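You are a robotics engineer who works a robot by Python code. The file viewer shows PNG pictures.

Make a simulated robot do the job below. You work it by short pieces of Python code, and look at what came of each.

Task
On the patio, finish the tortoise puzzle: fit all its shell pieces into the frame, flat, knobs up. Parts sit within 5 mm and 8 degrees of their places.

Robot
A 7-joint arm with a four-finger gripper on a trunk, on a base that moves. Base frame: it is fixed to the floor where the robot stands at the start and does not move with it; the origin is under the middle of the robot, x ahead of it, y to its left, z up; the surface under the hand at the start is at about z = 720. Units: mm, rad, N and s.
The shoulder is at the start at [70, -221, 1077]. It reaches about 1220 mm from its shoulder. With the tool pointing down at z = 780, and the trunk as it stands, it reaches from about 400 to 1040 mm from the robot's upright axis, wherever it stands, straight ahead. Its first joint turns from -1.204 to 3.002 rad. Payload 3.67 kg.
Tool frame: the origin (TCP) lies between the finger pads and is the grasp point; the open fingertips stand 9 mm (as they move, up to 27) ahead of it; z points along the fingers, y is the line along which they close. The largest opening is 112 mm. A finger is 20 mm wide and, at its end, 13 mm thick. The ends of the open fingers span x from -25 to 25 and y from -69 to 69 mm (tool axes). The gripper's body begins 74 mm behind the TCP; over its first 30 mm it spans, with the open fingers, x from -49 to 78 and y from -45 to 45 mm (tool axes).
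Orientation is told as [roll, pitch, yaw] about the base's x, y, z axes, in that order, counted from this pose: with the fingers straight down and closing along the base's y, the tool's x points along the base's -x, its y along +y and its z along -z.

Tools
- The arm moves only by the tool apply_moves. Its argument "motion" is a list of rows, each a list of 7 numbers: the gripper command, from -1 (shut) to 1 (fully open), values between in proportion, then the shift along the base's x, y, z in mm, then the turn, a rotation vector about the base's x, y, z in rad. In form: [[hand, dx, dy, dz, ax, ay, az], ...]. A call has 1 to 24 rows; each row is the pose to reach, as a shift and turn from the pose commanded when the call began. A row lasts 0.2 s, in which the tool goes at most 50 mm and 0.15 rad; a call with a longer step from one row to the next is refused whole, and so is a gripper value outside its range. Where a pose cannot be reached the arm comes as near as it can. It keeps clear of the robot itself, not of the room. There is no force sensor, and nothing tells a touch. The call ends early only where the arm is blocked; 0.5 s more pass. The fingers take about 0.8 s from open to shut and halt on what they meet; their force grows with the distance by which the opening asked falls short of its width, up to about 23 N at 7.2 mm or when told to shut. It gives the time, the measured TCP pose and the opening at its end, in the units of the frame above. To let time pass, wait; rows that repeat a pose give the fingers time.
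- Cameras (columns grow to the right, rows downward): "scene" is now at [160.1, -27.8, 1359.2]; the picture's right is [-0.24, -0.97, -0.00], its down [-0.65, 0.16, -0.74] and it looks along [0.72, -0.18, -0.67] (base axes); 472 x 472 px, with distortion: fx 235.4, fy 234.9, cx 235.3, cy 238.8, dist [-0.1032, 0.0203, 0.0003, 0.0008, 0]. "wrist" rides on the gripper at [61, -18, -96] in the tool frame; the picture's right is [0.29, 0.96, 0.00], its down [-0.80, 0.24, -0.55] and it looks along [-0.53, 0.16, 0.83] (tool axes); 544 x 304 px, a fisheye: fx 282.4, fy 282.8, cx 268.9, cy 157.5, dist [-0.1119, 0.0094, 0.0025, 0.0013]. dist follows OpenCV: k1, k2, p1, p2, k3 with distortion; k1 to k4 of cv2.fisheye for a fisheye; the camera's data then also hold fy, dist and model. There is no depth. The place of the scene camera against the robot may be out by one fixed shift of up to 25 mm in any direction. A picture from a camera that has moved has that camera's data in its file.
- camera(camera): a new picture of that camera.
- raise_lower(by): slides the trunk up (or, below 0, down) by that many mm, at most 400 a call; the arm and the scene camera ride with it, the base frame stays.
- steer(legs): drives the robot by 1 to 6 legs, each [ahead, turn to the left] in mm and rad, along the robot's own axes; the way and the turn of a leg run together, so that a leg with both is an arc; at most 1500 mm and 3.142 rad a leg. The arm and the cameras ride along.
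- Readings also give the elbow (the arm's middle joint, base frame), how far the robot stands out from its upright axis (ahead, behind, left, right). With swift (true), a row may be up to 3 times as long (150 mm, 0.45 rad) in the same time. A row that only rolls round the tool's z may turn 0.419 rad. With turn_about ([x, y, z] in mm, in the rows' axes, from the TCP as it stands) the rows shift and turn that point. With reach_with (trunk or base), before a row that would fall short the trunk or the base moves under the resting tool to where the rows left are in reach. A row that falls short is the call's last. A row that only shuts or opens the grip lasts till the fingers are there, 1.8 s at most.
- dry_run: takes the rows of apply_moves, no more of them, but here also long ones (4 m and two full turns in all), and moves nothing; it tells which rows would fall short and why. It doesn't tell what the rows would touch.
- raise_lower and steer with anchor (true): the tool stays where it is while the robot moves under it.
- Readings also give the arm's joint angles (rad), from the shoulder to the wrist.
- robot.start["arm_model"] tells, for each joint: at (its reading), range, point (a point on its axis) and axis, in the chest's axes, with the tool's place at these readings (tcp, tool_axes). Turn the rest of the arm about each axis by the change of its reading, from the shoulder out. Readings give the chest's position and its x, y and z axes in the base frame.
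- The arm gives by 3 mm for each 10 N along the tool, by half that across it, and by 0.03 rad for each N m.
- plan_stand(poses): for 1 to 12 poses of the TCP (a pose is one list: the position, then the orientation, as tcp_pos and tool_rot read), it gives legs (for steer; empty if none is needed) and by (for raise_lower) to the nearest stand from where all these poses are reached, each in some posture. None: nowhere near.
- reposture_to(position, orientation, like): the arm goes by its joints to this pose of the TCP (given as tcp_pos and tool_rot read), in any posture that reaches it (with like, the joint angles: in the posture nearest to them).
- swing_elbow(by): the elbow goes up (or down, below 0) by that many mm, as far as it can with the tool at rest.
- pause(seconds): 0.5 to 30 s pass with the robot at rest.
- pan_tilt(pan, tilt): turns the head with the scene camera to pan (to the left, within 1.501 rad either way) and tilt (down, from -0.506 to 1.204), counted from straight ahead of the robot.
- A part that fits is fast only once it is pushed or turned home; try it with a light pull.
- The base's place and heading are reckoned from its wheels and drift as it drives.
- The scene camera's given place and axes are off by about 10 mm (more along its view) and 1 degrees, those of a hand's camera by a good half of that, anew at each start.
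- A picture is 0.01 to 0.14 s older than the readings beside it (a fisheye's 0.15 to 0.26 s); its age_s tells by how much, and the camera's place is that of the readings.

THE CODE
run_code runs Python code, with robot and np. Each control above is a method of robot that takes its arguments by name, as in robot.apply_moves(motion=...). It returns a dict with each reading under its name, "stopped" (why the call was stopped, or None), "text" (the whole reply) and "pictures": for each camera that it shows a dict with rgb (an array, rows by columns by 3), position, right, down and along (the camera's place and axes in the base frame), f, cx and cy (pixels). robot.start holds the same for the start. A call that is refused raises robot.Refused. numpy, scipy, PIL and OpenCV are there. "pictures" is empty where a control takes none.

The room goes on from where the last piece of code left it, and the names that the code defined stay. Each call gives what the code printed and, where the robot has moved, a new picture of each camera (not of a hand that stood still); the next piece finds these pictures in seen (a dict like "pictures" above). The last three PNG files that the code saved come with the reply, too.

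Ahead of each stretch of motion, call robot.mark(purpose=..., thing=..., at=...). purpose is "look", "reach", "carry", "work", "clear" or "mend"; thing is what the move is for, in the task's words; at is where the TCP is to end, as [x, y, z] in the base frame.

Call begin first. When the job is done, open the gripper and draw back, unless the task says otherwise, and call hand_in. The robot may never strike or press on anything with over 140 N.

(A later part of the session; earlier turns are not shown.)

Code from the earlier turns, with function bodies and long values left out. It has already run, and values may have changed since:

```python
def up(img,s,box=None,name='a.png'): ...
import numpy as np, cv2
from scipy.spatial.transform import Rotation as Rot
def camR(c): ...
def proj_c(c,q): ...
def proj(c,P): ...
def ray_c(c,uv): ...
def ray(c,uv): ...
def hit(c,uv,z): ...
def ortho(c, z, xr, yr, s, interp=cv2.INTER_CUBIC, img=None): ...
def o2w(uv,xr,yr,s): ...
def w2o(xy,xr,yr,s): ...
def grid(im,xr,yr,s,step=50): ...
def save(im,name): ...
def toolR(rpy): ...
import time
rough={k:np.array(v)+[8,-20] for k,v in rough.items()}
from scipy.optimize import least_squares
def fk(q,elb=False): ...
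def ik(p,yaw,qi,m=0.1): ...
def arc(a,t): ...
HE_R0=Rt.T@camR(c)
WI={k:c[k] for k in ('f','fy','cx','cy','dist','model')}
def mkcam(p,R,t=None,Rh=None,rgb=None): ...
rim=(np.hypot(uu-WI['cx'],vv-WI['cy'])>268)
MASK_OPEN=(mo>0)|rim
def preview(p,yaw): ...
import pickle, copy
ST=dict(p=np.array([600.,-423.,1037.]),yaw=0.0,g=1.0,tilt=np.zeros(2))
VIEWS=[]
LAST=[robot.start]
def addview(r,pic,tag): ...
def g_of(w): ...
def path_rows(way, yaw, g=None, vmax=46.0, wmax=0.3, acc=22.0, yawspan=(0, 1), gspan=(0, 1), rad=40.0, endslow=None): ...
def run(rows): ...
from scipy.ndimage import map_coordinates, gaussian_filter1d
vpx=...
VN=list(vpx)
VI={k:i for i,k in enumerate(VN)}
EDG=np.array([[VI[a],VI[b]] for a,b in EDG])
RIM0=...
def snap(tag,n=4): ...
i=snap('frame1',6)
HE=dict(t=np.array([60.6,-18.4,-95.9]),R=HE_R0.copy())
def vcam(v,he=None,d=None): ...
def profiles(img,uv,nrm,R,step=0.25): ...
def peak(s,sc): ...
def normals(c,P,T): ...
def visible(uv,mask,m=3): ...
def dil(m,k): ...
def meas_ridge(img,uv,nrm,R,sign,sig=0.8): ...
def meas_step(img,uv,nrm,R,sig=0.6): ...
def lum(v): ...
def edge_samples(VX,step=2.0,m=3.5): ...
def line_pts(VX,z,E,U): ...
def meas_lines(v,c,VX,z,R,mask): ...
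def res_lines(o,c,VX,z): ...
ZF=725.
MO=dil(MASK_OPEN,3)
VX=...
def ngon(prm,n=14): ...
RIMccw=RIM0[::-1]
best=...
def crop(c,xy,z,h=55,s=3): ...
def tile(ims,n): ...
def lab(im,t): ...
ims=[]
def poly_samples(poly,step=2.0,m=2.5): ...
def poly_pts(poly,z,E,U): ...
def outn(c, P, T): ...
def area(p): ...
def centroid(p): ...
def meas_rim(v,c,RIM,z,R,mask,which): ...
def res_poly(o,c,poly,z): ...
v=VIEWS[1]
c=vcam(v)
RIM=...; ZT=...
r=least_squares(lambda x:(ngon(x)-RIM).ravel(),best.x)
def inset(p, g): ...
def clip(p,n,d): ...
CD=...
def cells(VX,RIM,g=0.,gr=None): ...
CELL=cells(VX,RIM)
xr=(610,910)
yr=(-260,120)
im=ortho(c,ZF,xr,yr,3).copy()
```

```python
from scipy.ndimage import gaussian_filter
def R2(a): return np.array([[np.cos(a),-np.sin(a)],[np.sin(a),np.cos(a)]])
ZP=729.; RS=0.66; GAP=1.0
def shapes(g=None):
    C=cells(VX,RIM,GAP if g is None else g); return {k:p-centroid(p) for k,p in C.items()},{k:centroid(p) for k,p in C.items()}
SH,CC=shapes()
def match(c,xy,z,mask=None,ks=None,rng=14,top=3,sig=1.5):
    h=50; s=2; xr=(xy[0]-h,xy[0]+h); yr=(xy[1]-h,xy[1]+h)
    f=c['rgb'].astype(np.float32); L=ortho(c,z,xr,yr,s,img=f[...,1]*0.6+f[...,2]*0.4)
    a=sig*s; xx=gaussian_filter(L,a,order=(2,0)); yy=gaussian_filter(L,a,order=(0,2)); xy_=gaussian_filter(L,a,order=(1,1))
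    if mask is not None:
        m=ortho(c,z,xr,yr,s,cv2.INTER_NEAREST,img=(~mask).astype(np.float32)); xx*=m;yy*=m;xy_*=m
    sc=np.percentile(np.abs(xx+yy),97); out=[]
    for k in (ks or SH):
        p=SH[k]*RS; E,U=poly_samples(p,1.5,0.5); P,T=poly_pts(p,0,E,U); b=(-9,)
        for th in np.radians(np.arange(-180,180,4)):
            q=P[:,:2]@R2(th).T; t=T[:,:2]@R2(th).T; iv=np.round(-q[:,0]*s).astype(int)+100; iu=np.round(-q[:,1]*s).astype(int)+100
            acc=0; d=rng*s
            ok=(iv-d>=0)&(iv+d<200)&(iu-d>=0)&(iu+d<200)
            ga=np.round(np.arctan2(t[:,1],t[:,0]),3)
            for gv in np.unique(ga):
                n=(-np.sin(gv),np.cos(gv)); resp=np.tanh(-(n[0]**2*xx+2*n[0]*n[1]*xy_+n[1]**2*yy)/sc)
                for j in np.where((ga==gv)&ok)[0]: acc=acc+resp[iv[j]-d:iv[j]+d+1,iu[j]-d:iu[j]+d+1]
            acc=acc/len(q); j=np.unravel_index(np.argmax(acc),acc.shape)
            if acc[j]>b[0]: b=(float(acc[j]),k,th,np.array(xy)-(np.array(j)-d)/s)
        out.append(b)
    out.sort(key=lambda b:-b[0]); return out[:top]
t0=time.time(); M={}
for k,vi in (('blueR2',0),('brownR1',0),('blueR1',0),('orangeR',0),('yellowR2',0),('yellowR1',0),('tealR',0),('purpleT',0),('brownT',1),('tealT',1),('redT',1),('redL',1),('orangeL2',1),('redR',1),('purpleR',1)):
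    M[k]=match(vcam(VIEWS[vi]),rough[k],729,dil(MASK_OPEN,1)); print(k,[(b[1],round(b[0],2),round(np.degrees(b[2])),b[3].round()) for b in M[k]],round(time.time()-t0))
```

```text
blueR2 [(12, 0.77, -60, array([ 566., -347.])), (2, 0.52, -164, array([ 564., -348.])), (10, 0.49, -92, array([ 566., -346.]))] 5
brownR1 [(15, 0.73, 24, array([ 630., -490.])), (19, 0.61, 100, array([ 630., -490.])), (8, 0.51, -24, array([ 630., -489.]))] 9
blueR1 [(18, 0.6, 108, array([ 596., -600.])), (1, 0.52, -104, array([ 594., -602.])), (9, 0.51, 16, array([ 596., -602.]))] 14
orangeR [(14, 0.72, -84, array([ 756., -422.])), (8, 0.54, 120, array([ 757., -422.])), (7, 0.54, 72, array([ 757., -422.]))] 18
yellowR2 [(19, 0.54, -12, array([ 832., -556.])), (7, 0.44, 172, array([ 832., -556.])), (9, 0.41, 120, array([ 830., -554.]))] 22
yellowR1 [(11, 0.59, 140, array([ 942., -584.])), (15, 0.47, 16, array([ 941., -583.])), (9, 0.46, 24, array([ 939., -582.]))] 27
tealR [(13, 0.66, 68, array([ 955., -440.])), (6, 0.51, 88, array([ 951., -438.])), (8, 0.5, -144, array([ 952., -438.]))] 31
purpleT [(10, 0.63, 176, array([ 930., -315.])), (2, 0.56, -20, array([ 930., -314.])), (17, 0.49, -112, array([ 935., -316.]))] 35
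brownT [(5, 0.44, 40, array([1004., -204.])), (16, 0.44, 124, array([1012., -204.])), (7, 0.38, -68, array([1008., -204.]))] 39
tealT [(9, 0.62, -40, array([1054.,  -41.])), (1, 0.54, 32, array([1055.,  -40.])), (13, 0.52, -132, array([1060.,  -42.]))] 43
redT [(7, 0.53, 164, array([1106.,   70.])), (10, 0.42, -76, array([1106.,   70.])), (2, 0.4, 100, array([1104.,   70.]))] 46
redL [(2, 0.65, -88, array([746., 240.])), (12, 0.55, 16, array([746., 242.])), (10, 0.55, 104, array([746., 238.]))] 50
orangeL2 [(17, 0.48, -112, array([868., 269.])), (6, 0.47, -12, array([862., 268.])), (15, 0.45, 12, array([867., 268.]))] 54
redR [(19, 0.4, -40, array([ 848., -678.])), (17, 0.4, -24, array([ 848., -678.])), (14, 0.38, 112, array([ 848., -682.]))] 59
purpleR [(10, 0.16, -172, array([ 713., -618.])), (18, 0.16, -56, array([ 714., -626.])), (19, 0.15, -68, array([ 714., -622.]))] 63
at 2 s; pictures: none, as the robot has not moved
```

```python
def cu(pt,box,s): return (np.array(pt,float)+.5)/s-.5+np.array(box)
FP=[(cu((797,128),(20,50),6),(1,-1,0)),(cu((760,372),(20,50),6),(2,-1,0)),(cu((749,487),(20,50),6),(-2,-1,0)),(cu((738,690),(20,50),6),(-1,-1,0)),
    (cu((368,180),(330,110),6),(1,1,0)),(cu((262,368),(330,110),6),(2,1,0)),(cu((208,462),(330,110),6),(-2,1,0)),(cu((105,620),(330,110),6),(-1,1,0)),
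    (cu((625,555),(330,110),6),(1,1,1)),(cu((450,752),(330,110),6),(2,1,1)),(cu((398,860),(330,110),6),(-2,1,1)),(cu((222,998),(330,110),6),(-1,1,1)),(cu((465,398),(20,50),6),(1,-1,1))]
def he_of(x): return dict(t=np.array([60.6,-18.4,-95.9])+x[:3],R=Rot.from_rotvec(x[3:6]).as_matrix()@HE_R0)
def fres(he,g):
    P=np.array([[np.sign(a)*(g[0+2*e] if abs(a)==1 else g[1+2*e]),b*(56+(g[5] if e else 0)),9 if e==0 else g[4]] for _,(a,b,e) in FP])
    return (proj_c(WI,(P-he['t'])@he['R'])-np.array([u for u,_ in FP])).ravel()
g0=np.array([24.5,5.5,25,5,-35,0])
r=least_squares(lambda x: np.r_[fres(he_of(x),x[6:])/0.5,x[:3]/4,x[3:6]/0.012,x[11]/0.5],np.r_[np.zeros(6),g0]); print(r.x.round(4),(r.fun[:26]*.5).round(1))
print(np.sqrt(np.diag(np.linalg.inv(r.jac.T@r.jac))).round(4))
xh=r.x.copy()
# joint with both frame views
v0=VIEWS[0]; v1=VIEWS[1]
c0=vcam(v0,d=np.array([-4.5,3,0,0,0,0])); o0=meas_lines(v0,c0,VX,725,2.5,MO); print(np.std(res_lines(o0,c0,VX,725)),len(o0['E']))
o1=meas_lines(v1,vcam(v1),VX,725,1.5,MO)
def f(x):
    he=he_of(x); V=x[25:].reshape(-1,2); z=x[12]; d0=x[13:19]; d1=x[19:25]; sg=np.r_[[0.4]*3,[0.001]*3]
    return np.r_[fres(he,x[6:12])/0.5,x[:3]/4,x[3:6]/0.012,x[11]/0.5,d0/sg,d1/sg,res_lines(o0,vcam(v0,he,d0),V,z)/0.4,res_lines(o1,vcam(v1,he,d1),V,z)/0.4,0.02*(V-VX).ravel()]
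r=least_squares(f,np.r_[xh,725,np.zeros(12),VX.ravel()],loss='soft_l1',x_scale='jac'); print(r.x[:25].round(4)); print(np.sqrt(np.diag(np.linalg.inv(r.jac.T@r.jac)))[:13].round(4)); print((r.x[25:].reshape(-1,2)-VX).mean(0))
r_init=r
for tgt in ([746,240,780],[863,-32,780],[600,-500,780]):
    for sg in (1,-1):
        d=np.array(tgt)-ST['p']
        rows=[[1,*map(float,d),0,0,0.2]]+[[1,*map(float,d),0,0,0.2+sg*a] for a in np.arange(0.3,3.1,0.3)]
        print(tgt,sg,robot.dry_run(motion=[[float(a) for a in q] for q in rows])['text'][:200])
```

```text
[ 3.16470e+00 -2.05610e+00 -1.09420e+00 -1.99000e-02  7.20000e-03
 -1.75000e-02  2.45325e+01  5.07370e+00  2.44279e+01  4.72110e+00
 -3.50743e+01  1.57290e+00] [-0.2 -0.2  0.1 -0.   0.   0.3 -0.3 -0.3  0.4 -0.2  0.1  0.3 -0.1 -0.2
  0.3 -0.3 -0.4 -1.   1.   2.  -3.1 -1.5  2.   1.   0.2  0.1]
[0.4917 0.6041 0.4255 0.0038 0.0047 0.0025 0.1494 0.1365 0.2111 0.1746
 0.2807 0.2276]
0.2586279799764022 239
[ 3.333100e+00 -1.667000e-01 -1.681100e+00 -7.700000e-03  8.400000e-03
 -1.260000e-02  2.457690e+01  5.070100e+00  2.413060e+01  5.357400e+00
 -3.492750e+01  1.395900e+00  7.234749e+02 -1.618000e-01 -1.700000e-03
 -1.690000e-01 -1.000000e-04  4.000000e-04 -1.000000e-04  1.747000e-01
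 -1.130000e-02  1.690000e-01 -3.000000e-04 -3.000000e-04  5.000000e-04]
[0.3573 0.2943 0.3045 0.0017 0.003  0.0016 0.1759 0.1523 0.3091 0.4222
 0.4399 0.3186 1.0062]
[-4.63747934  6.45092498]
[746, 240, 780] 1 every row is in reach
[746, 240, 780] -1 would fall short: row 9, 10, 11 (row 9: the arm would meet the robot's body; short by 0.0 mm and 0.209 rad; another posture of the arm reaches the last pose; with reach_with the robot looks for a plac
[863, -32, 780] 1 every row is in reach
[863, -32, 780] -1 every row is in reach
[600, -500, 780] 1 every row is in reach
[600, -500, 780] -1 every row is in reach
at 2 s; pictures: scene, wrist
```

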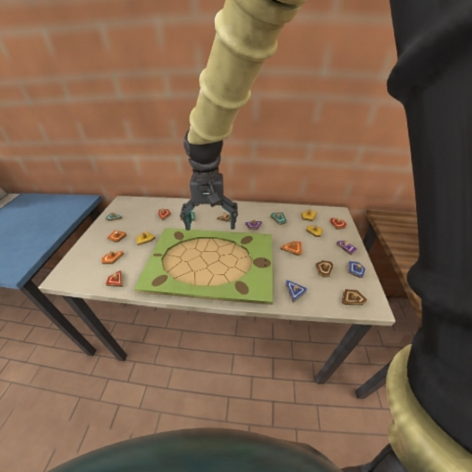

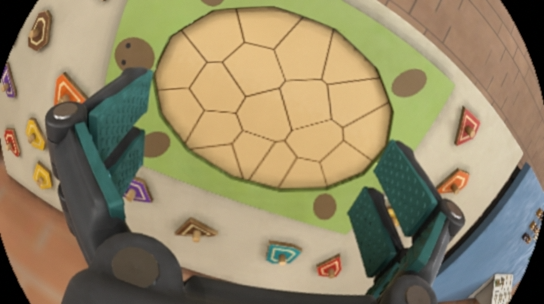

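```python
r=r_init; HE=he_of(r.x); XHE=r.x[:6].copy(); dV=(r.x[25:].reshape(-1,2)-VX); 
A_=np.linalg.lstsq(np.c_[VX,np.ones(len(VX))],r.x[25:].reshape(-1,2),rcond=None)[0]
RIM=np.c_[RIM,np.ones(14)]@A_; VX=r.x[25:].reshape(-1,2).copy(); ZF=r.x[12]; ZT=ZF+9
SH,CC=shapes()
m=match(vcam(VIEWS[1]),rough['redL'],728,ks=[2]); print(m)
p=m[0][3]
rows=path_rows([[p[0],p[1],850]],-1.2,g=g_of(70))
print(len(rows),robot.dry_run(motion=rows)['text'])
robot.mark(purpose='reach',thing='red shell piece',at=[float(p[0]),float(p[1]),760])
r=run(rows); i=snap('redL hover'); up(VIEWS[i]['rgb'],3,None,'a.png')
```

```text
[(0.6638102716961731, 2, np.float64(-1.53588974175501), array([738., 250.]))]
11 every row is in reach
t 5.7 tcp [738.0, 250.2, 850.8] [0.0, 0.0, -1.193] w 70.9 | cmd [738. 250. 850.] -1.2 | q [ 2.21 -0.29  0.64  1.38 -0.45 -0.89  2.1 ]
at 6 s; pictures: scene, wrist, a.png
```

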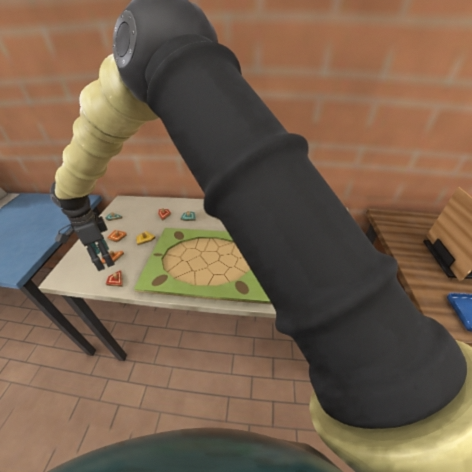

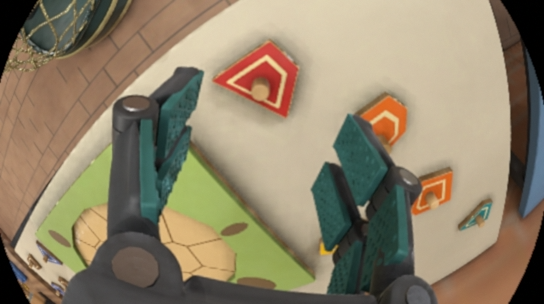

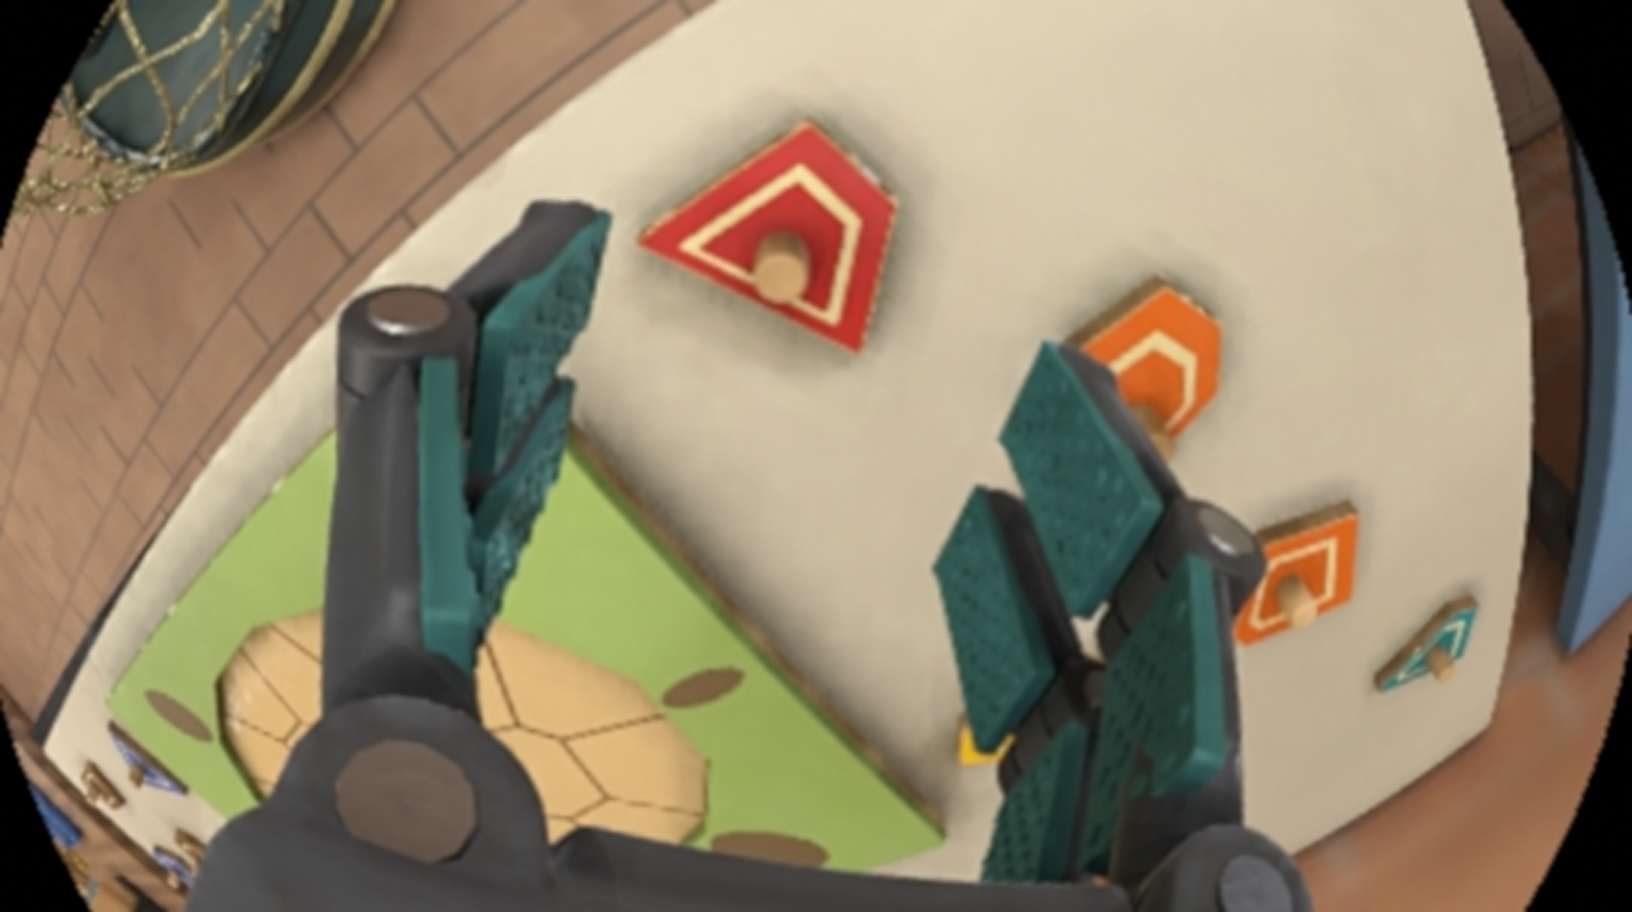

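```python
def mkmask(polys,s=3):
    m=np.zeros((304,544),np.uint8)
    for p in polys: cv2.fillPoly(m,[np.round(np.array(p)/s).astype(np.int32)],1)
    return (m>0)|rim
MASK70=mkmask([[(530,200),(590,200),(614,212),(598,305),(562,372),(577,380),(570,455),(520,570),(478,660),(482,715),(530,750),(548,800),(550,842),(585,826),(760,856),(980,880),(1000,780),(965,745),(932,568),(978,485),(1025,495),(998,440),(1047,338),(1110,365),(1180,495),(1240,505),(1268,560),(1240,625),(1245,822),(1300,860),(1320,912),(180,912),(205,830),(258,800),(322,700),(336,440),(338,310),(380,284),(450,286),(520,222)]])
def maskof(v):
    if 'mask' in v: return v['mask']
    return MASK_OPEN if v['w']>100 else MASK70
FP=FP[:8]
FP70=[(cu((611,214),(0,0),3),(1,-1)),(cu((595,305),(0,0),3),(2,-1)),(cu((574,380),(0,0),3),(-2,-1)),(cu((1047,340),(0,0),3),(1,1)),(cu((999,439),(0,0),3),(2,1)),(cu((977,487),(0,0),3),(-2,1)),(cu((934,568),(0,0),3),(-1,1))]
def fres2(he,F,xa,xb,hw,z):
    P=np.array([[np.sign(q[0])*(xa if abs(q[0])==1 else xb),q[1]*hw,z] for _,q in F])
    return (proj_c(WI,(P-he['t'])@he['R'])-np.array([u for u,_ in F])).ravel()
r=least_squares(lambda x:fres2(HE,FP70,24.5,5.1,*x),[35,20]); print(r.x,r.fun.round(1))
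v=VIEWS[2]; c=vcam(v)
m=match(c,(738,250),728,ks=[2,4,10,12],rng=10); print(m)
xr=(610,910); yr=(-260,120); im=ortho(c,ZF,xr,yr,2).copy()
for a,b in EDG: cv2.line(im,*[tuple(np.round(w2o(VX[k],xr,yr,2)).astype(int)) for k in (a,b)],(255,0,0),1)
xr=(688,788); yr=(200,300); im2=ortho(c,728,xr,yr,6).copy()
for s_ in (1,RS): cv2.polylines(im2,[np.round(w2o(s_*SH[2]@R2(m[0][2]).T+m[0][3],xr,yr,6)*16).astype(np.int32)],True,(0,0,255),1,cv2.LINE_AA,4)
save(np.hstack([im,im2]),'a.png')
```

```text
[35.93272078 24.63900032] [ 0.2 -0.8 -2.9  6.   0.4 -1.  -0.7 -0.4  0.2 -1.2 -0.2 -1.4  0.4 -1.2]
[(0.769198255151273, 2, np.float64(-1.53588974175501), array([739. , 246.5])), (0.5842906594270731, 12, np.float64(0.20943951023931956), array([739. , 250.5])), (0.48832582503983474, 10, np.float64(1.8151424220741028), array([739., 246.]))]
at 6 s; pictures: a.png
```

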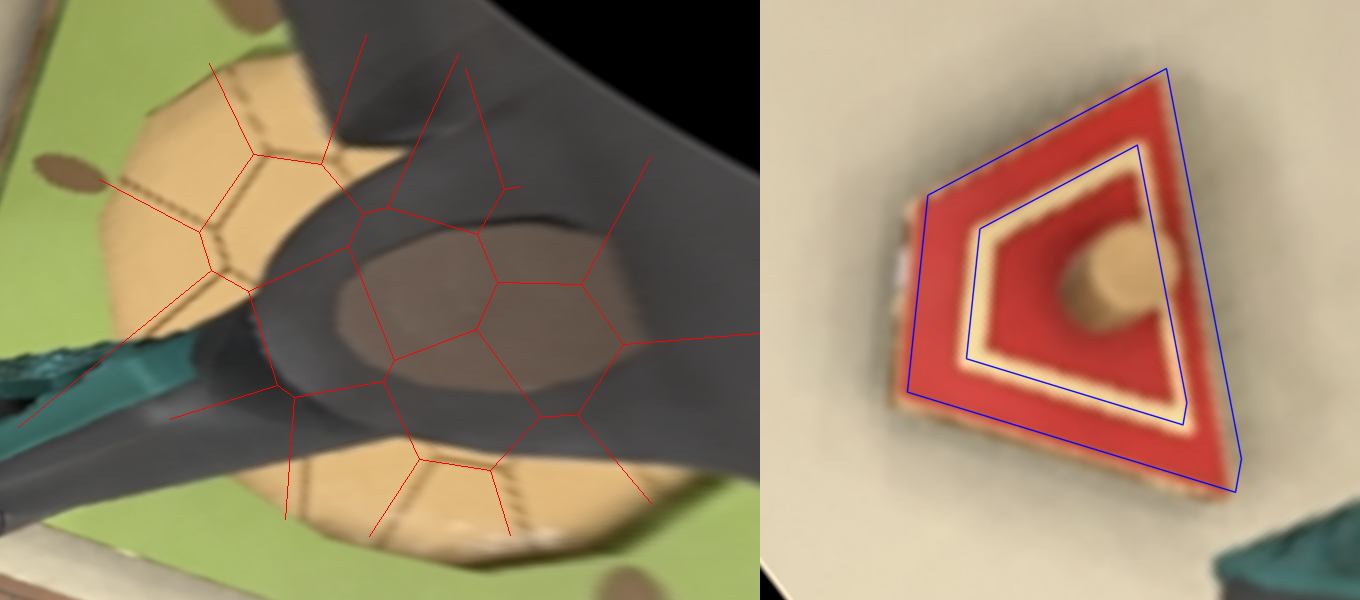

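```python
from scipy.sparse import lil_matrix
def solve(par,free,blocks,iters=8,verbose=False):
    # par: dict name->array; blocks: (function(par)->residual, names it depends on, robust?)
    off={};n=0
    for k in free: off[k]=n; n+=par[k].size
    for it in range(iters):
        H=np.zeros((n,n)); g=np.zeros(n); cost=0
        for f,deps,rob in blocks:
            deps=[k for k in deps if k in off]
            if not deps: continue
            r=f(par)
            if len(r)==0: continue
            w=1/(1+(r/rob)**2) if rob else np.ones(len(r)); cost+=(w*r*r).sum()
            cols=[];J=[]
            for k in deps:
                a=par[k].reshape(-1)
                for j in range(a.size):
                    o=a[j]; a[j]=o+1e-5; J.append((f(par)-r)/1e-5); a[j]=o; cols.append(off[k]+j)
            J=np.array(J); H[np.ix_(cols,cols)]+=(J*w)@J.T; g[cols]+=(J*w)@r
        H+=np.eye(n)*1e-6; dx=-np.linalg.solve(H,g)
        for k in free: par[k]+=dx[off[k]:off[k]+par[k].size].reshape(par[k].shape)
        if verbose: print(it,cost,np.abs(dx).max())
        if np.abs(dx).max()<2e-3: break
    sd=np.sqrt(np.diag(np.linalg.inv(H)))
    return {k:sd[off[k]:off[k]+par[k].size] for k in free}
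def prior(k,mu,sg): 
    mu=np.array(mu,float).copy(); return (lambda P:((P[k]-mu)/sg).ravel(),[k],0)
def fixB(VX,RIM):
    VX=VX.copy()
    for a,b in EDG:
        if VN[b][0]=='B':
            t=VX[b]-VX[a]; t/=np.linalg.norm(t); best=1e9
            for e in range(len(RIM)):
                d=RIM[(e+1)%len(RIM)]-RIM[e]; n=np.array([d[1],-d[0]])
                if n@t>1e-6: best=min(best,n@(RIM[e]-VX[a])/(n@t))
            VX[b]=VX[a]+t*best
    return VX
# restart the pattern from view 1's traced pixels
cold=vcam(VIEWS[1],dict(t=np.array([60.6,-18.4,-95.9]),R=HE_R0))
uvV=proj(cold,np.c_[[o2w(vpx[k],(610,910),(-260,120),4) for k in VN],np.full(len(VN),725)]); uvR=proj(cold,np.c_[RIMccw,np.full(14,725)])
PAR=dict(he=XHE.copy(),zf=np.array([724.]),zt=np.array([733.]),zp=np.array([728.]),fg=np.array([24.5,5.1]),f70=np.array([35.9,24.6]),rs=np.array([0.64]))
c=vcam(VIEWS[1]); PAR['VX']=hit(c,uvV,724)[:,:2].copy(); PAR['RIM']=hit(c,uvR,724)[:,:2].copy()
for i in range(3): PAR['d%d'%i]=np.zeros(6)
def pcam(P,i): return vcam(VIEWS[i],he_of(P['he']),P['d%d'%i])
SGV=np.r_[[0.35]*3,[0.0008]*3]
def blk_lines(i,R,dinit=None,sg=0.45):
    v=VIEWS[i]; c=pcam(PAR,i) if dinit is None else vcam(v,he_of(PAR['he']),np.array(dinit,float))
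    o=meas_lines(v,c,PAR['VX'],PAR['zf'][0],R,dil(maskof(v),4))
    if o is None or len(o['E'])<5: return []
    return [(lambda P:res_lines(o,pcam(P,i),P['VX'],P['zf'][0])/sg,['he','d%d'%i,'VX','zf'],1.0)]
FP70=[f for j,f in enumerate(FP70) if j!=1]
def blk_fing():
    return [(lambda P:fres2(he_of(P['he']),FP,*P['fg'],56,9)/0.5,['he','fg'],2),(lambda P:fres2(he_of(P['he']),FP70,*P['fg'],*P['f70'])/0.5,['he','fg','f70'],2),prior('he',np.zeros(6),np.r_[[4]*3,[0.012]*3])]
for it,R in enumerate((3,2,1.5)):
    B=blk_fing()+[prior('VX',PAR['VX'],10)]+[prior('d%d'%i,np.zeros(6),SGV) for i in range(3)]
    B+=blk_lines(0,R)+blk_lines(1,R)+blk_lines(2,R,[-1,7,0,0,0,0] if it==0 else None)
    V0=PAR['VX'].copy()
    sd=solve(PAR,['he','fg','f70','VX','zf','d0','d1','d2'],B)
    A_=np.linalg.lstsq(np.c_[V0[:22],np.ones(22)],PAR['VX'][:22],rcond=None)[0]; PAR['RIM']=np.c_[PAR['RIM'],np.ones(14)]@A_; PAR['VX']=fixB(PAR['VX'],PAR['RIM'])
    print([(len(b[0](PAR)),round(np.std(b[0](PAR)),2)) for b in B])
for k in ('he','fg','f70','zf','d0','d1','d2'): print(k,PAR[k].round(4),sd[k].round(4))
```

```text
[(16, np.float64(0.52)), (12, np.float64(0.44)), (6, np.float64(0.65)), (72, np.float64(0.13)), (6, np.float64(0.76)), (6, np.float64(1.39)), (6, np.float64(0.85)), (220, np.float64(0.29)), (724, np.float64(0.24)), (151, np.float64(0.24))]
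[(16, np.float64(0.52)), (12, np.float64(0.44)), (6, np.float64(0.65)), (72, np.float64(0.01)), (6, np.float64(0.78)), (6, np.float64(1.41)), (6, np.float64(0.85)), (222, np.float64(0.29)), (715, np.float64(0.24)), (157, np.float64(0.24))]
[(16, np.float64(0.52)), (12, np.float64(0.44)), (6, np.float64(0.65)), (72, np.float64(0.0)), (6, np.float64(0.78)), (6, np.float64(1.41)), (6, np.float64(0.85)), (223, np.float64(0.29)), (717, np.float64(0.24)), (157, np.float64(0.24))]
he [ 3.6828  0.0042 -1.6272 -0.0068  0.0061 -0.0117] [0.2262 0.1729 0.2334 0.0009 0.0017 0.001 ]
fg [24.6556  5.0774] [0.1193 0.1104]
f70 [35.7685 23.4363] [0.1518 0.3054]
zf [727.2138] [0.5524]
d0 [-1.829e-01  6.587e-01  2.353e-01  1.200e-03  2.000e-04  5.000e-04] [0.3175 0.3236 0.3265 0.0007 0.0007 0.0007]
d1 [ 3.8950e-01 -1.0236e+00  2.7370e-01 -1.4000e-03 -6.0000e-04 -0.0000e+00] [0.267  0.28   0.3068 0.0007 0.0007 0.0007]
d2 [-2.062e-01  3.654e-01 -5.091e-01  6.000e-04  3.000e-04 -3.000e-04] [0.3178 0.3406 0.3188 0.0007 0.0007 0.0007]
at 6 s; pictures: none, as the robot has not moved
```

```python
for v in VIEWS:
    Rt=toolR(v['rpy']); dd=v['cam']['position']-(v['p']+Rt@[61,-18,-96]); a,Rk=fk(v['q'])
    print(Rt.T@(v['cam']['position']-v['p']),dd.round(1), Rot.from_matrix(camR(v['cam'])@(Rt@HE_R0).T).as_rotvec().round(4),'fk',(a+[0,0,1077.5]-v['p']).round(1),Rot.from_matrix(Rk@Rt.T).as_rotvec().round(4))
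P2=copy.deepcopy(PAR)
B0=[b for b in B if not b[1][0].startswith('d')]
for name,bl in (('nofingers',B0[2:]),('all',B0)):
    for sg in (SGV,SGV*3):
        P2=copy.deepcopy(PAR); sd=solve(P2,['he','fg','f70','VX','zf','d0','d1','d2'],bl+[prior('d%d'%i,np.zeros(6),sg) for i in range(3)]+[prior('fg',PAR['fg'],1),prior('f70',PAR['f70'],2)])
        print(name,sg[0]); 
        for k in ('he','zf','d0','d1','d2'): print('  ',k,P2[k].round(4))
```

```text
[ 62.2221377  -18.23769086 -96.16227021] [-1.2 -0.2  0.2] [-0. -0.  0.] fk [-0.2  1.5  0.2] [ 0.0001  0.0005 -0.0012]
[ 58.29634563 -19.01511795 -95.38103258] [ 2.4 -1.5 -0.6] [-0.0022 -0.0017  0.0036] fk [-0.2  0.5 -1.7] [-0.001  -0.0017  0.0019]
[ 61.174311   -18.32685663 -94.1       ] [-0.4  0.  -1.9] [-0.0026  0.     -0.0025] fk [-0.3  0.5 -0.5] [ 0.0004  0.0001 -0.0023]
nofingers 0.35
   he [ 4.5153 -4.779   0.173  -0.0073  0.0057 -0.0174]
   zf [724.426]
   d0 [ 2.200e-03  4.036e-01  1.590e-01  7.000e-04 -1.000e-04  1.000e-04]
   d1 [ 8.510e-02 -5.306e-01  2.135e-01 -8.000e-04 -2.000e-04  2.000e-04]
   d2 [-2.500e-02  2.341e-01 -3.725e-01  5.000e-04  1.000e-04 -2.000e-04]
nofingers 1.0499999999999998
   he [ 3.3938 -0.3626  0.0541 -0.0055  0.005  -0.0124]
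   zf [725.7055]
   d0 [-1.446e-01  9.137e-01  2.866e-01  1.000e-03  6.000e-04  4.000e-04]
   d1 [ 1.5720e-01 -1.1203e+00  4.4780e-01 -1.4000e-03 -4.0000e-04  1.1000e-03]
   d2 [-5.210e-02  4.822e-01 -7.345e-01  3.000e-04 -4.000e-04 -1.000e-03]
all 0.35
   he [ 3.6828  0.0042 -1.6272 -0.0068  0.0061 -0.0117]
   zf [727.2138]
   d0 [-1.829e-01  6.587e-01  2.353e-01  1.200e-03  2.000e-04  5.000e-04]
   d1 [ 3.8950e-01 -1.0236e+00  2.7370e-01 -1.4000e-03 -6.0000e-04 -0.0000e+00]
   d2 [-2.062e-01  3.654e-01 -5.091e-01  6.000e-04  3.000e-04 -3.000e-04]
all 1.0499999999999998
   he [ 3.8043  0.1485 -1.5771 -0.0061  0.005  -0.0111]
   zf [727.3235]
   d0 [-2.210e-01  9.075e-01  1.935e-01  7.000e-04  7.000e-04  5.000e-04]
   d1 [ 2.7300e-01 -1.2645e+00  4.7740e-01 -1.7000e-03 -4.0000e-04  1.0000e-03]
   d2 [-7.100e-02  4.986e-01 -6.709e-01  1.000e-04 -1.000e-04 -9.000e-04]
at 6 s; pictures: none, as the robot has not moved
```

```python
def sync():
    global HE,VX,RIM,ZF,ZT,ZP,SH,CC
    HE=he_of(PAR['he']); PAR['VX']=fixB(PAR['VX'],PAR['RIM']); VX=PAR['VX']; RIM=PAR['RIM']; ZF=PAR['zf'][0]; ZT=PAR['zt'][0]; ZP=PAR['zp'][0]
    for i,v in enumerate(VIEWS):
        if 'd%d'%i in PAR: v['d']=PAR['d%d'%i].copy()
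    SH,CC=shapes()
PAR['zt'][0]=PAR['zf'][0]+8
def blk_rim(i,R,sg=0.8):
    v=VIEWS[i]; c=pcam(PAR,i); out=[]; mk=dil(maskof(v),5)
    for which,zk in (('top','zt'),('bot','zf')):
        o=meas_rim(v,c,PAR['RIM'],PAR[zk][0],R,mk,which)
        if o is not None and len(o['E'])>3: out.append((lambda P,o=o,zk=zk:res_poly(o,pcam(P,i),P['RIM'],P[zk][0])/sg,['he','d%d'%i,'RIM',zk],0.6))
    return out
for R in (3,2,1.5):
    Br=blk_rim(0,R)+blk_rim(1,R)+blk_rim(2,R)
    sd=solve(PAR,['RIM','zt'],Br+[prior('RIM',PAR['RIM'],5)]); print(PAR['zt'],[(len(b[0](PAR)),round(np.mean(b[0](PAR)),2),round(np.std(b[0](PAR)),2)) for b in Br])
sync()
xr=(610,910); yr=(-260,120); ims=[]
for i in (1,2):
    im=ortho(vcam(VIEWS[i]),ZT,xr,yr,2.2).copy(); cv2.polylines(im,[np.round(w2o(RIM,xr,yr,2.2)*16).astype(np.int32)],True,(255,0,0),1,cv2.LINE_AA,4); ims.append(im)
save(np.hstack(ims),'a.png')
ims=[]
for i in (0,1,2):
    ims.append(crop(vcam(VIEWS[i]),(739,250),731,50,5.5))
save(np.hstack(ims),'b.png')
up(VIEWS[2]['rgb'],12,(205,30,310,125),'c.png')
```

```text
[736.3955348] [(114, np.float64(-0.33), np.float64(0.34)), (30, np.float64(0.12), np.float64(0.19)), (139, np.float64(-0.14), np.float64(0.17)), (148, np.float64(0.32), np.float64(0.43)), (95, np.float64(0.14), np.float64(0.34)), (46, np.float64(1.24), np.float64(0.62))]
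[736.41701513] [(115, np.float64(-0.32), np.float64(0.35)), (31, np.float64(0.13), np.float64(0.22)), (140, np.float64(-0.15), np.float64(0.18)), (152, np.float64(0.31), np.float64(0.43)), (97, np.float64(0.13), np.float64(0.35)), (45, np.float64(1.16), np.float64(0.44))]
[736.43628708] [(115, np.float64(-0.3), np.float64(0.35)), (31, np.float64(0.13), np.float64(0.22)), (141, np.float64(-0.14), np.float64(0.18)), (147, np.float64(0.26), np.float64(0.34)), (95, np.float64(0.14), np.float64(0.35)), (42, np.float64(1.12), np.float64(0.42))]
at 6 s; pictures: a.png, b.png, c.png
```

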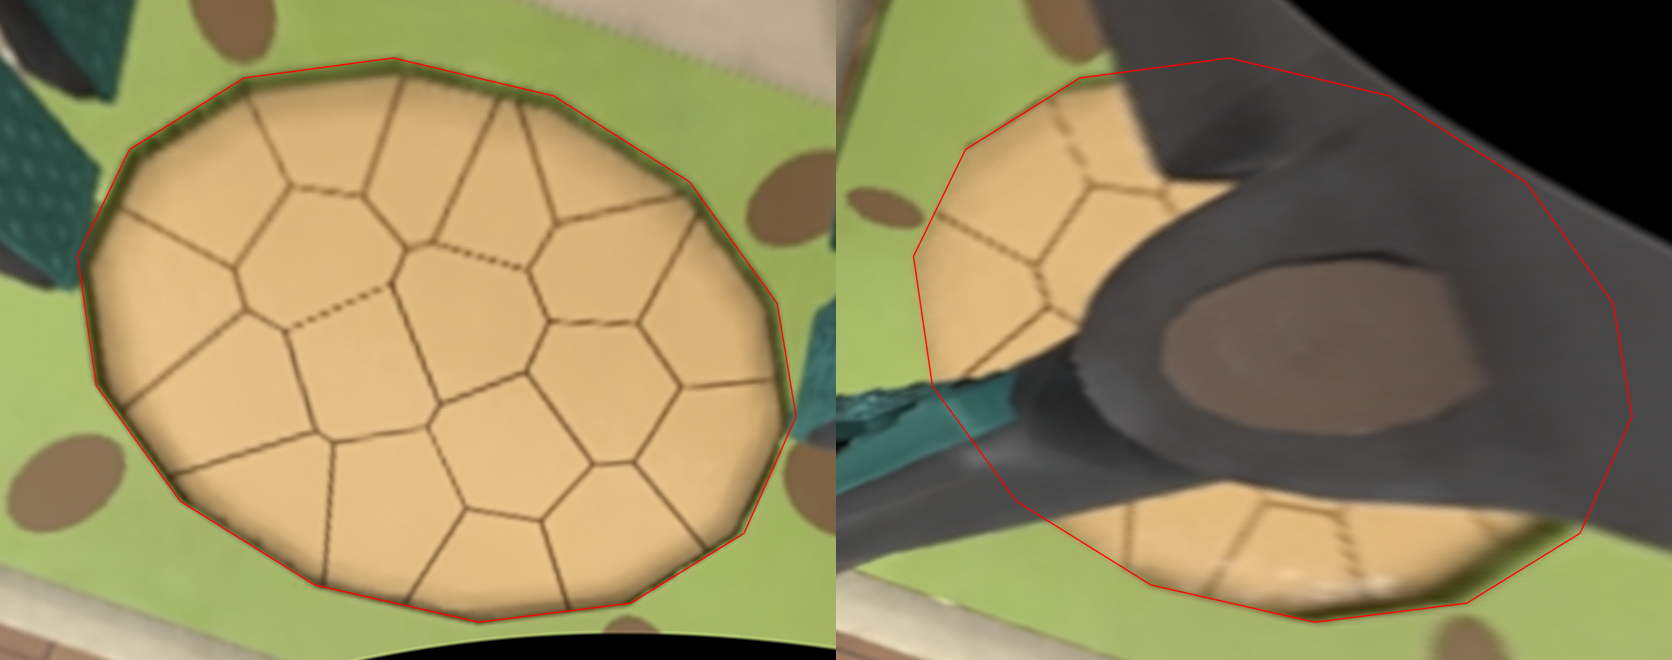

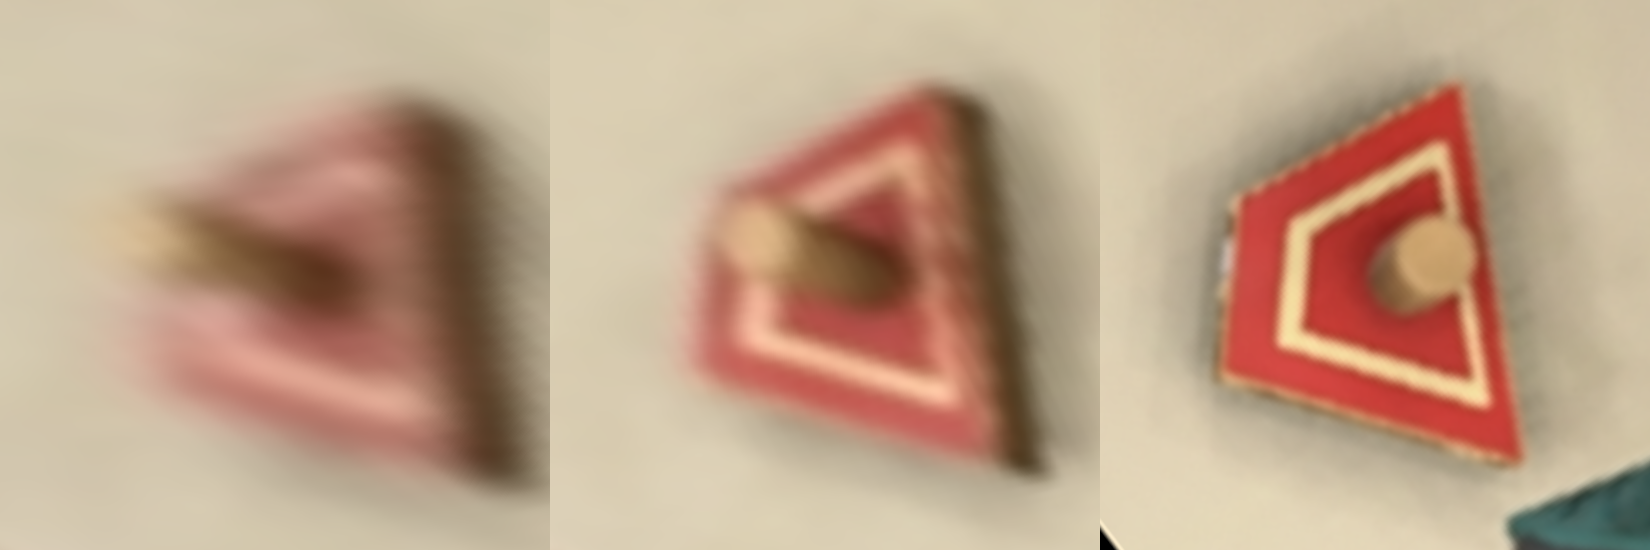

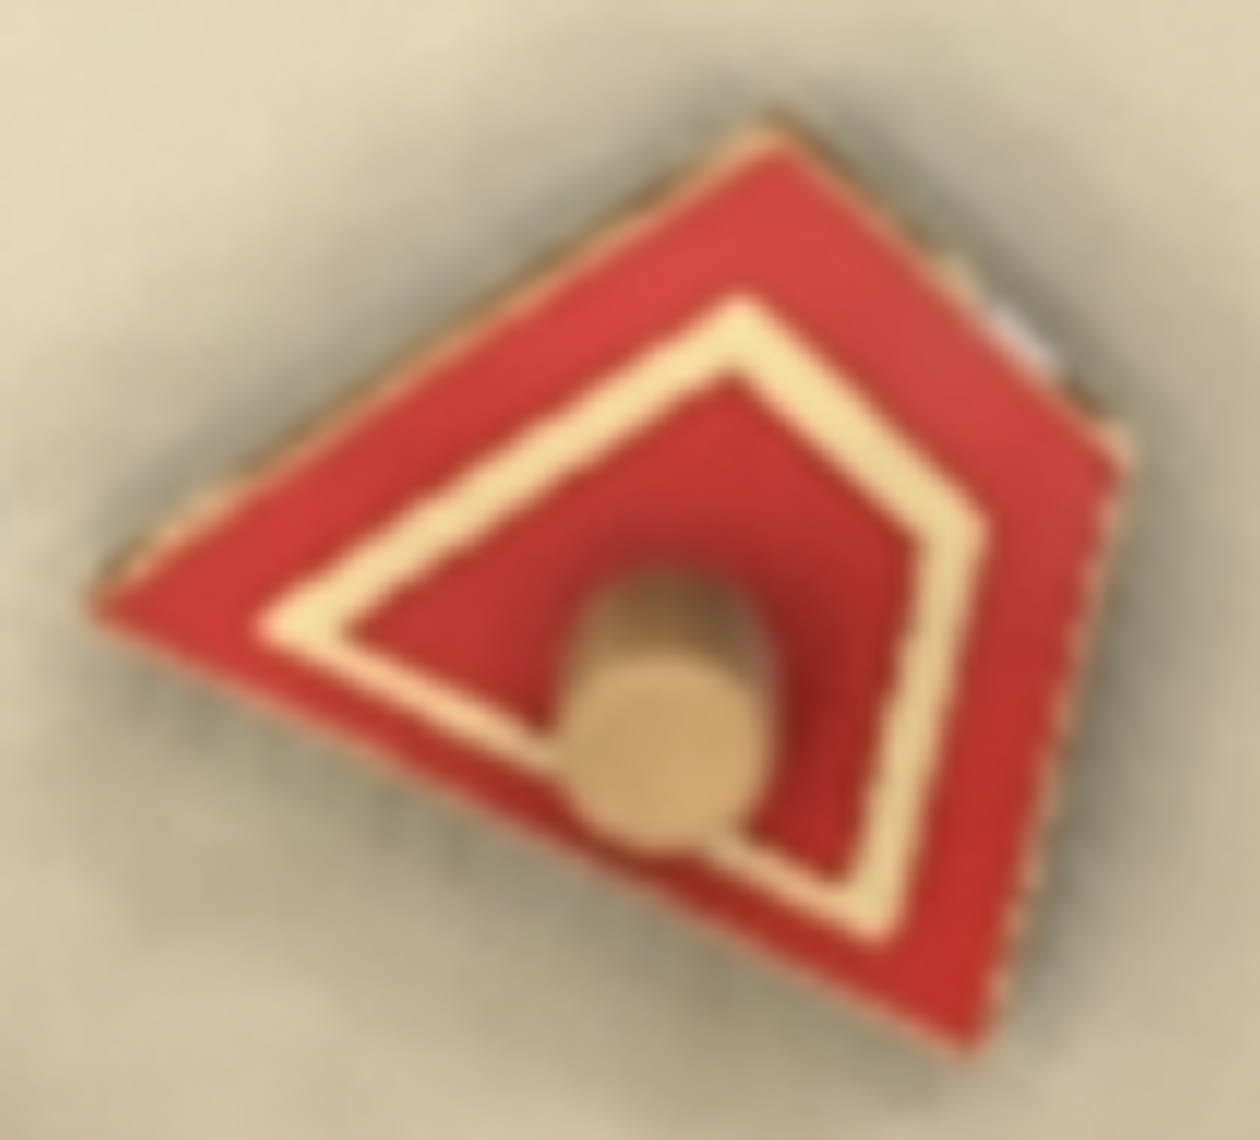

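```python
def meas_poly_step(v,c,poly,z,R,mask,img,sign,step=1.5,m=2.5,thr=4,excl=None):
    E,U=poly_samples(poly,step,m); P,T=poly_pts(poly,z,E,U); uv,n=outn(c,P,T); ok=visible(uv,mask)
    if ok.sum()==0: return None
    mm,a=meas_step(sign*img,uv[ok],n[ok],R); g=a>thr
    return dict(E=E[ok][g],U=U[ok][g],m=mm[g],n=n[ok][g])
def meas_poly_ridge(c,poly,z,R,mask,img,sig,step=1.5,m=2.0,thr=3):
    E,U=poly_samples(poly,step,m); P,T=poly_pts(poly,z,E,U); uv,n=outn(c,P,T); ok=visible(uv,mask)
    if ok.sum()==0: return None
    mm,a=meas_ridge(img,uv[ok],n[ok],R,1,sig); g=a>thr
    return dict(E=E[ok][g],U=U[ok][g],m=mm[g],n=n[ok][g])
def knobmask(c,xy,z,h=21,r=8.5):
    a=np.linspace(0,2*np.pi,24,endpoint=False); q=np.c_[xy[0]+r*np.cos(a),xy[1]+r*np.sin(a)]
    uv=proj(c,np.r_[np.c_[q,np.full(24,z)],np.c_[q,np.full(24,z+h)]]); m=np.zeros((304,544),np.uint8)
    cv2.fillConvexPoly(m,cv2.convexHull(np.round(uv).astype(np.int32)),1); return m>0
def Yof(v): return v['rgb'].astype(np.float32)@np.array([0.299,0.587,0.114],np.float32)
xr=(689,789); yr=(200,300)
Q=dict(poly=o2w(np.array([(1461,82),(1240,203),(1226,372),(1521,462)])-[1100,0],xr,yr,5.5),z=np.array([731.]),s=np.array([0.58,0.70]),kn=np.array([738.5,247.5,751.,6.7]))
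print(area(Q['poly']))
def sc_(p,s): c=centroid(p); return c+(p-c)*s
ang=np.linspace(0,2*np.pi,48,endpoint=False)
def circ(kn,a): return np.c_[kn[0]+kn[3]*np.cos(a),kn[1]+kn[3]*np.sin(a),np.full(len(a),kn[2])]
for R in (2.5,1.5,1.2):
    c2=vcam(VIEWS[2]); c1=vcam(VIEWS[1]); Y2=Yof(VIEWS[2]); Y1=Yof(VIEWS[1])
    k2=dil(MASK70|knobmask(c2,centroid(Q['poly']),Q['z'][0]),1); k1=dil(MASK_OPEN|knobmask(c1,centroid(Q['poly']),Q['z'][0]),1)
    oo=meas_poly_step(0,c2,Q['poly'],Q['z'][0],R,k2,Y2,1); o7=meas_poly_step(0,c2,sc_(Q['poly'],Q['s'][1]),Q['z'][0],R,k2,Y2,-1); o5=meas_poly_step(0,c2,sc_(Q['poly'],Q['s'][0]),Q['z'][0],R,k2,Y2,1)
    o1=meas_poly_ridge(c1,sc_(Q['poly'],Q['s'].mean()),Q['z'][0],R,k1,Y1,0.9)
    Bq=[(lambda P:res_poly(oo,c2,P['poly'],P['z'][0])/0.5,['poly','z'],1),(lambda P:res_poly(o7,c2,sc_(P['poly'],P['s'][1]),P['z'][0])/0.3,['poly','z','s'],1),(lambda P:res_poly(o5,c2,sc_(P['poly'],P['s'][0]),P['z'][0])/0.3,['poly','z','s'],1),(lambda P:res_poly(o1,c1,sc_(P['poly'],P['s'].mean()),P['z'][0])/0.5,['poly','z','s'],1)]
    sd=solve(Q,['poly','z','s'],Bq); print(Q['z'],Q['s'],[(len(b[0](Q)),round(np.std(b[0](Q)),2)) for b in Bq])
p=Q['poly']; print(centroid(p),np.linalg.norm(np.roll(p,-1,0)-p,axis=1))
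for b,o in zip(Bq,(oo,o7,o5,o1)): print([round(b[0](Q)[o['E']==e].mean(),2) for e in np.unique(o['E'])])
C0=cells(VX,RIM,0)[2]; print(np.linalg.norm(np.roll(C0,-1,0)-C0,axis=1))
# knob top from three views
kt=[(0,o2w(np.array([145,236]),xr,yr,5.5)),(1,o2w(np.array([757-550,237]),xr,yr,5.5)),(2,o2w(np.array([1437-1100,254]),xr,yr,5.5))]
for i,q in kt:
    c=vcam(VIEWS[i]); uv=proj(c,np.r_[q,731]); print(i,[hit(c,uv,z)[:2].round(1) for z in (748,750,752,754)])
print('knob top diameter',np.linalg.norm(hit(c2,cu((556,745),(205,30),12),751)-hit(c2,cu((776,745),(205,30),12),751)))
# gap: piece against cell 2
def side_gaps(cell,poly):
    out=[]
    for e in range(len(cell)):
        t=cell[(e+1)%len(cell)]-cell[e]; L=np.linalg.norm(t); t/=L; n=np.array([-t[1],t[0]])
        out.append(((poly-cell[e])@n).min())
    return np.array(out)
pp=p-centroid(p)
def mx(x): return pp@R2(x[2]).T+x[:2]
from scipy.optimize import minimize
r=minimize(lambda x:np.log(np.exp(-8*side_gaps(C0,mx(x))).sum()),np.r_[centroid(C0),1.536],method='Nelder-Mead'); print(r.x,side_gaps(C0,mx(r.x)))
for e in range(len(C0)):
    t=C0[(e+1)%len(C0)]-C0[e]; t/=np.linalg.norm(t); print(((mx(r.x)-C0[e])@[-t[1],t[0]]).round(2))
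```

```text
2352.9752066115907
[726.65470843] [0.54685145 0.70109634] [(124, np.float64(0.54)), (57, np.float64(2.37)), (45, np.float64(4.57)), (61, np.float64(1.19))]
[726.52957206] [0.54459241 0.70011818] [(125, np.float64(0.63)), (54, np.float64(1.07)), (41, np.float64(1.67)), (59, np.float64(0.68))]
[726.54233958] [0.54680376 0.70060739] [(123, np.float64(0.51)), (54, np.float64(1.36)), (32, np.float64(0.76)), (57, np.float64(0.69))]
[738.53463859 248.15361191] [45.56675636 31.69041216 56.62613396 70.61227296]
[np.float64(0.45), np.float64(-0.51), np.float64(-0.2), np.float64(0.05)]
[np.float64(0.08), np.float64(3.09), np.float64(-0.22)]
[np.float64(-0.78), np.float64(0.49)]
[np.float64(-1.61), np.float64(-1.04), np.float64(0.05), np.float64(-0.19)]
[ 3.77436021 68.51306109  2.17960635 46.6919061  34.05853766 59.36425346]
0 [array([737.1, 243.4]), array([736.1, 239.9]), array([735.1, 236.4]), array([734. , 232.8])]
1 [array([739.1, 242.9]), array([738.3, 240.6]), array([737.5, 238.3]), array([736.7, 236. ])]
2 [array([739.1, 243.7]), array([738.7, 244.3]), array([738.3, 244.9]), array([737.9, 245.5])]
knob top diameter 13.562751780368721
[856.8641557  -27.15168957   1.53343838] [1.42569475 1.37500454 1.12716009 1.4481339  1.15433544 1.1634839 ]
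[25.93 60.98 57.78  1.43]
[ 1.38 44.53 52.83  2.21]
[ 1.13 46.47 66.65 31.01]
[ 1.45  1.85 28.31 68.25]
[38.78  1.15  1.39 56.97]
[64.65 32.22  1.16  1.16]
at 6 s; pictures: none, as the robot has not moved
```

```python
def overlay(v,box,s,polys=(),pts=(),c=None):
    c=c or vcam(v); box=[int(max(0,box[0])),int(max(0,box[1])),int(min(544,box[2])),int(min(304,box[3]))]
    im=cv2.resize(v['rgb'][box[1]:box[3],box[0]:box[2]],None,fx=s,fy=s,interpolation=cv2.INTER_CUBIC)
    tf=lambda uv:np.round(((uv-box[:2]+.5)*s-.5)*16).astype(np.int32)
    for P,col in polys:
        D=np.concatenate([np.linspace(P[i],P[(i+1)%len(P)],8) for i in range(len(P))])
        cv2.polylines(im,[tf(proj(c,D))],True,col,1,cv2.LINE_AA,4)
    for uv,col in pts:
        for u in tf(uv): cv2.circle(im,tuple(int(a) for a in u),24,col,-1,cv2.LINE_AA,4)
    return im
def z3(p,z): return np.c_[p,np.full(len(p),z)]
pl=[(z3(sc_(Q['poly'],s_),Q['z'][0]),(0,0,255)) for s_ in (1,*Q['s'])]
save(overlay(VIEWS[2],(205,30,310,125),10,pl,[(o['m'],(0,160,0)) for o in (oo,o7,o5)]),'a.png')
save(overlay(VIEWS[1],(445,100,495,150),18,pl,[(o1['m'],(0,160,0))]),'b.png')
```

```text
at 6 s; pictures: a.png, b.png
```

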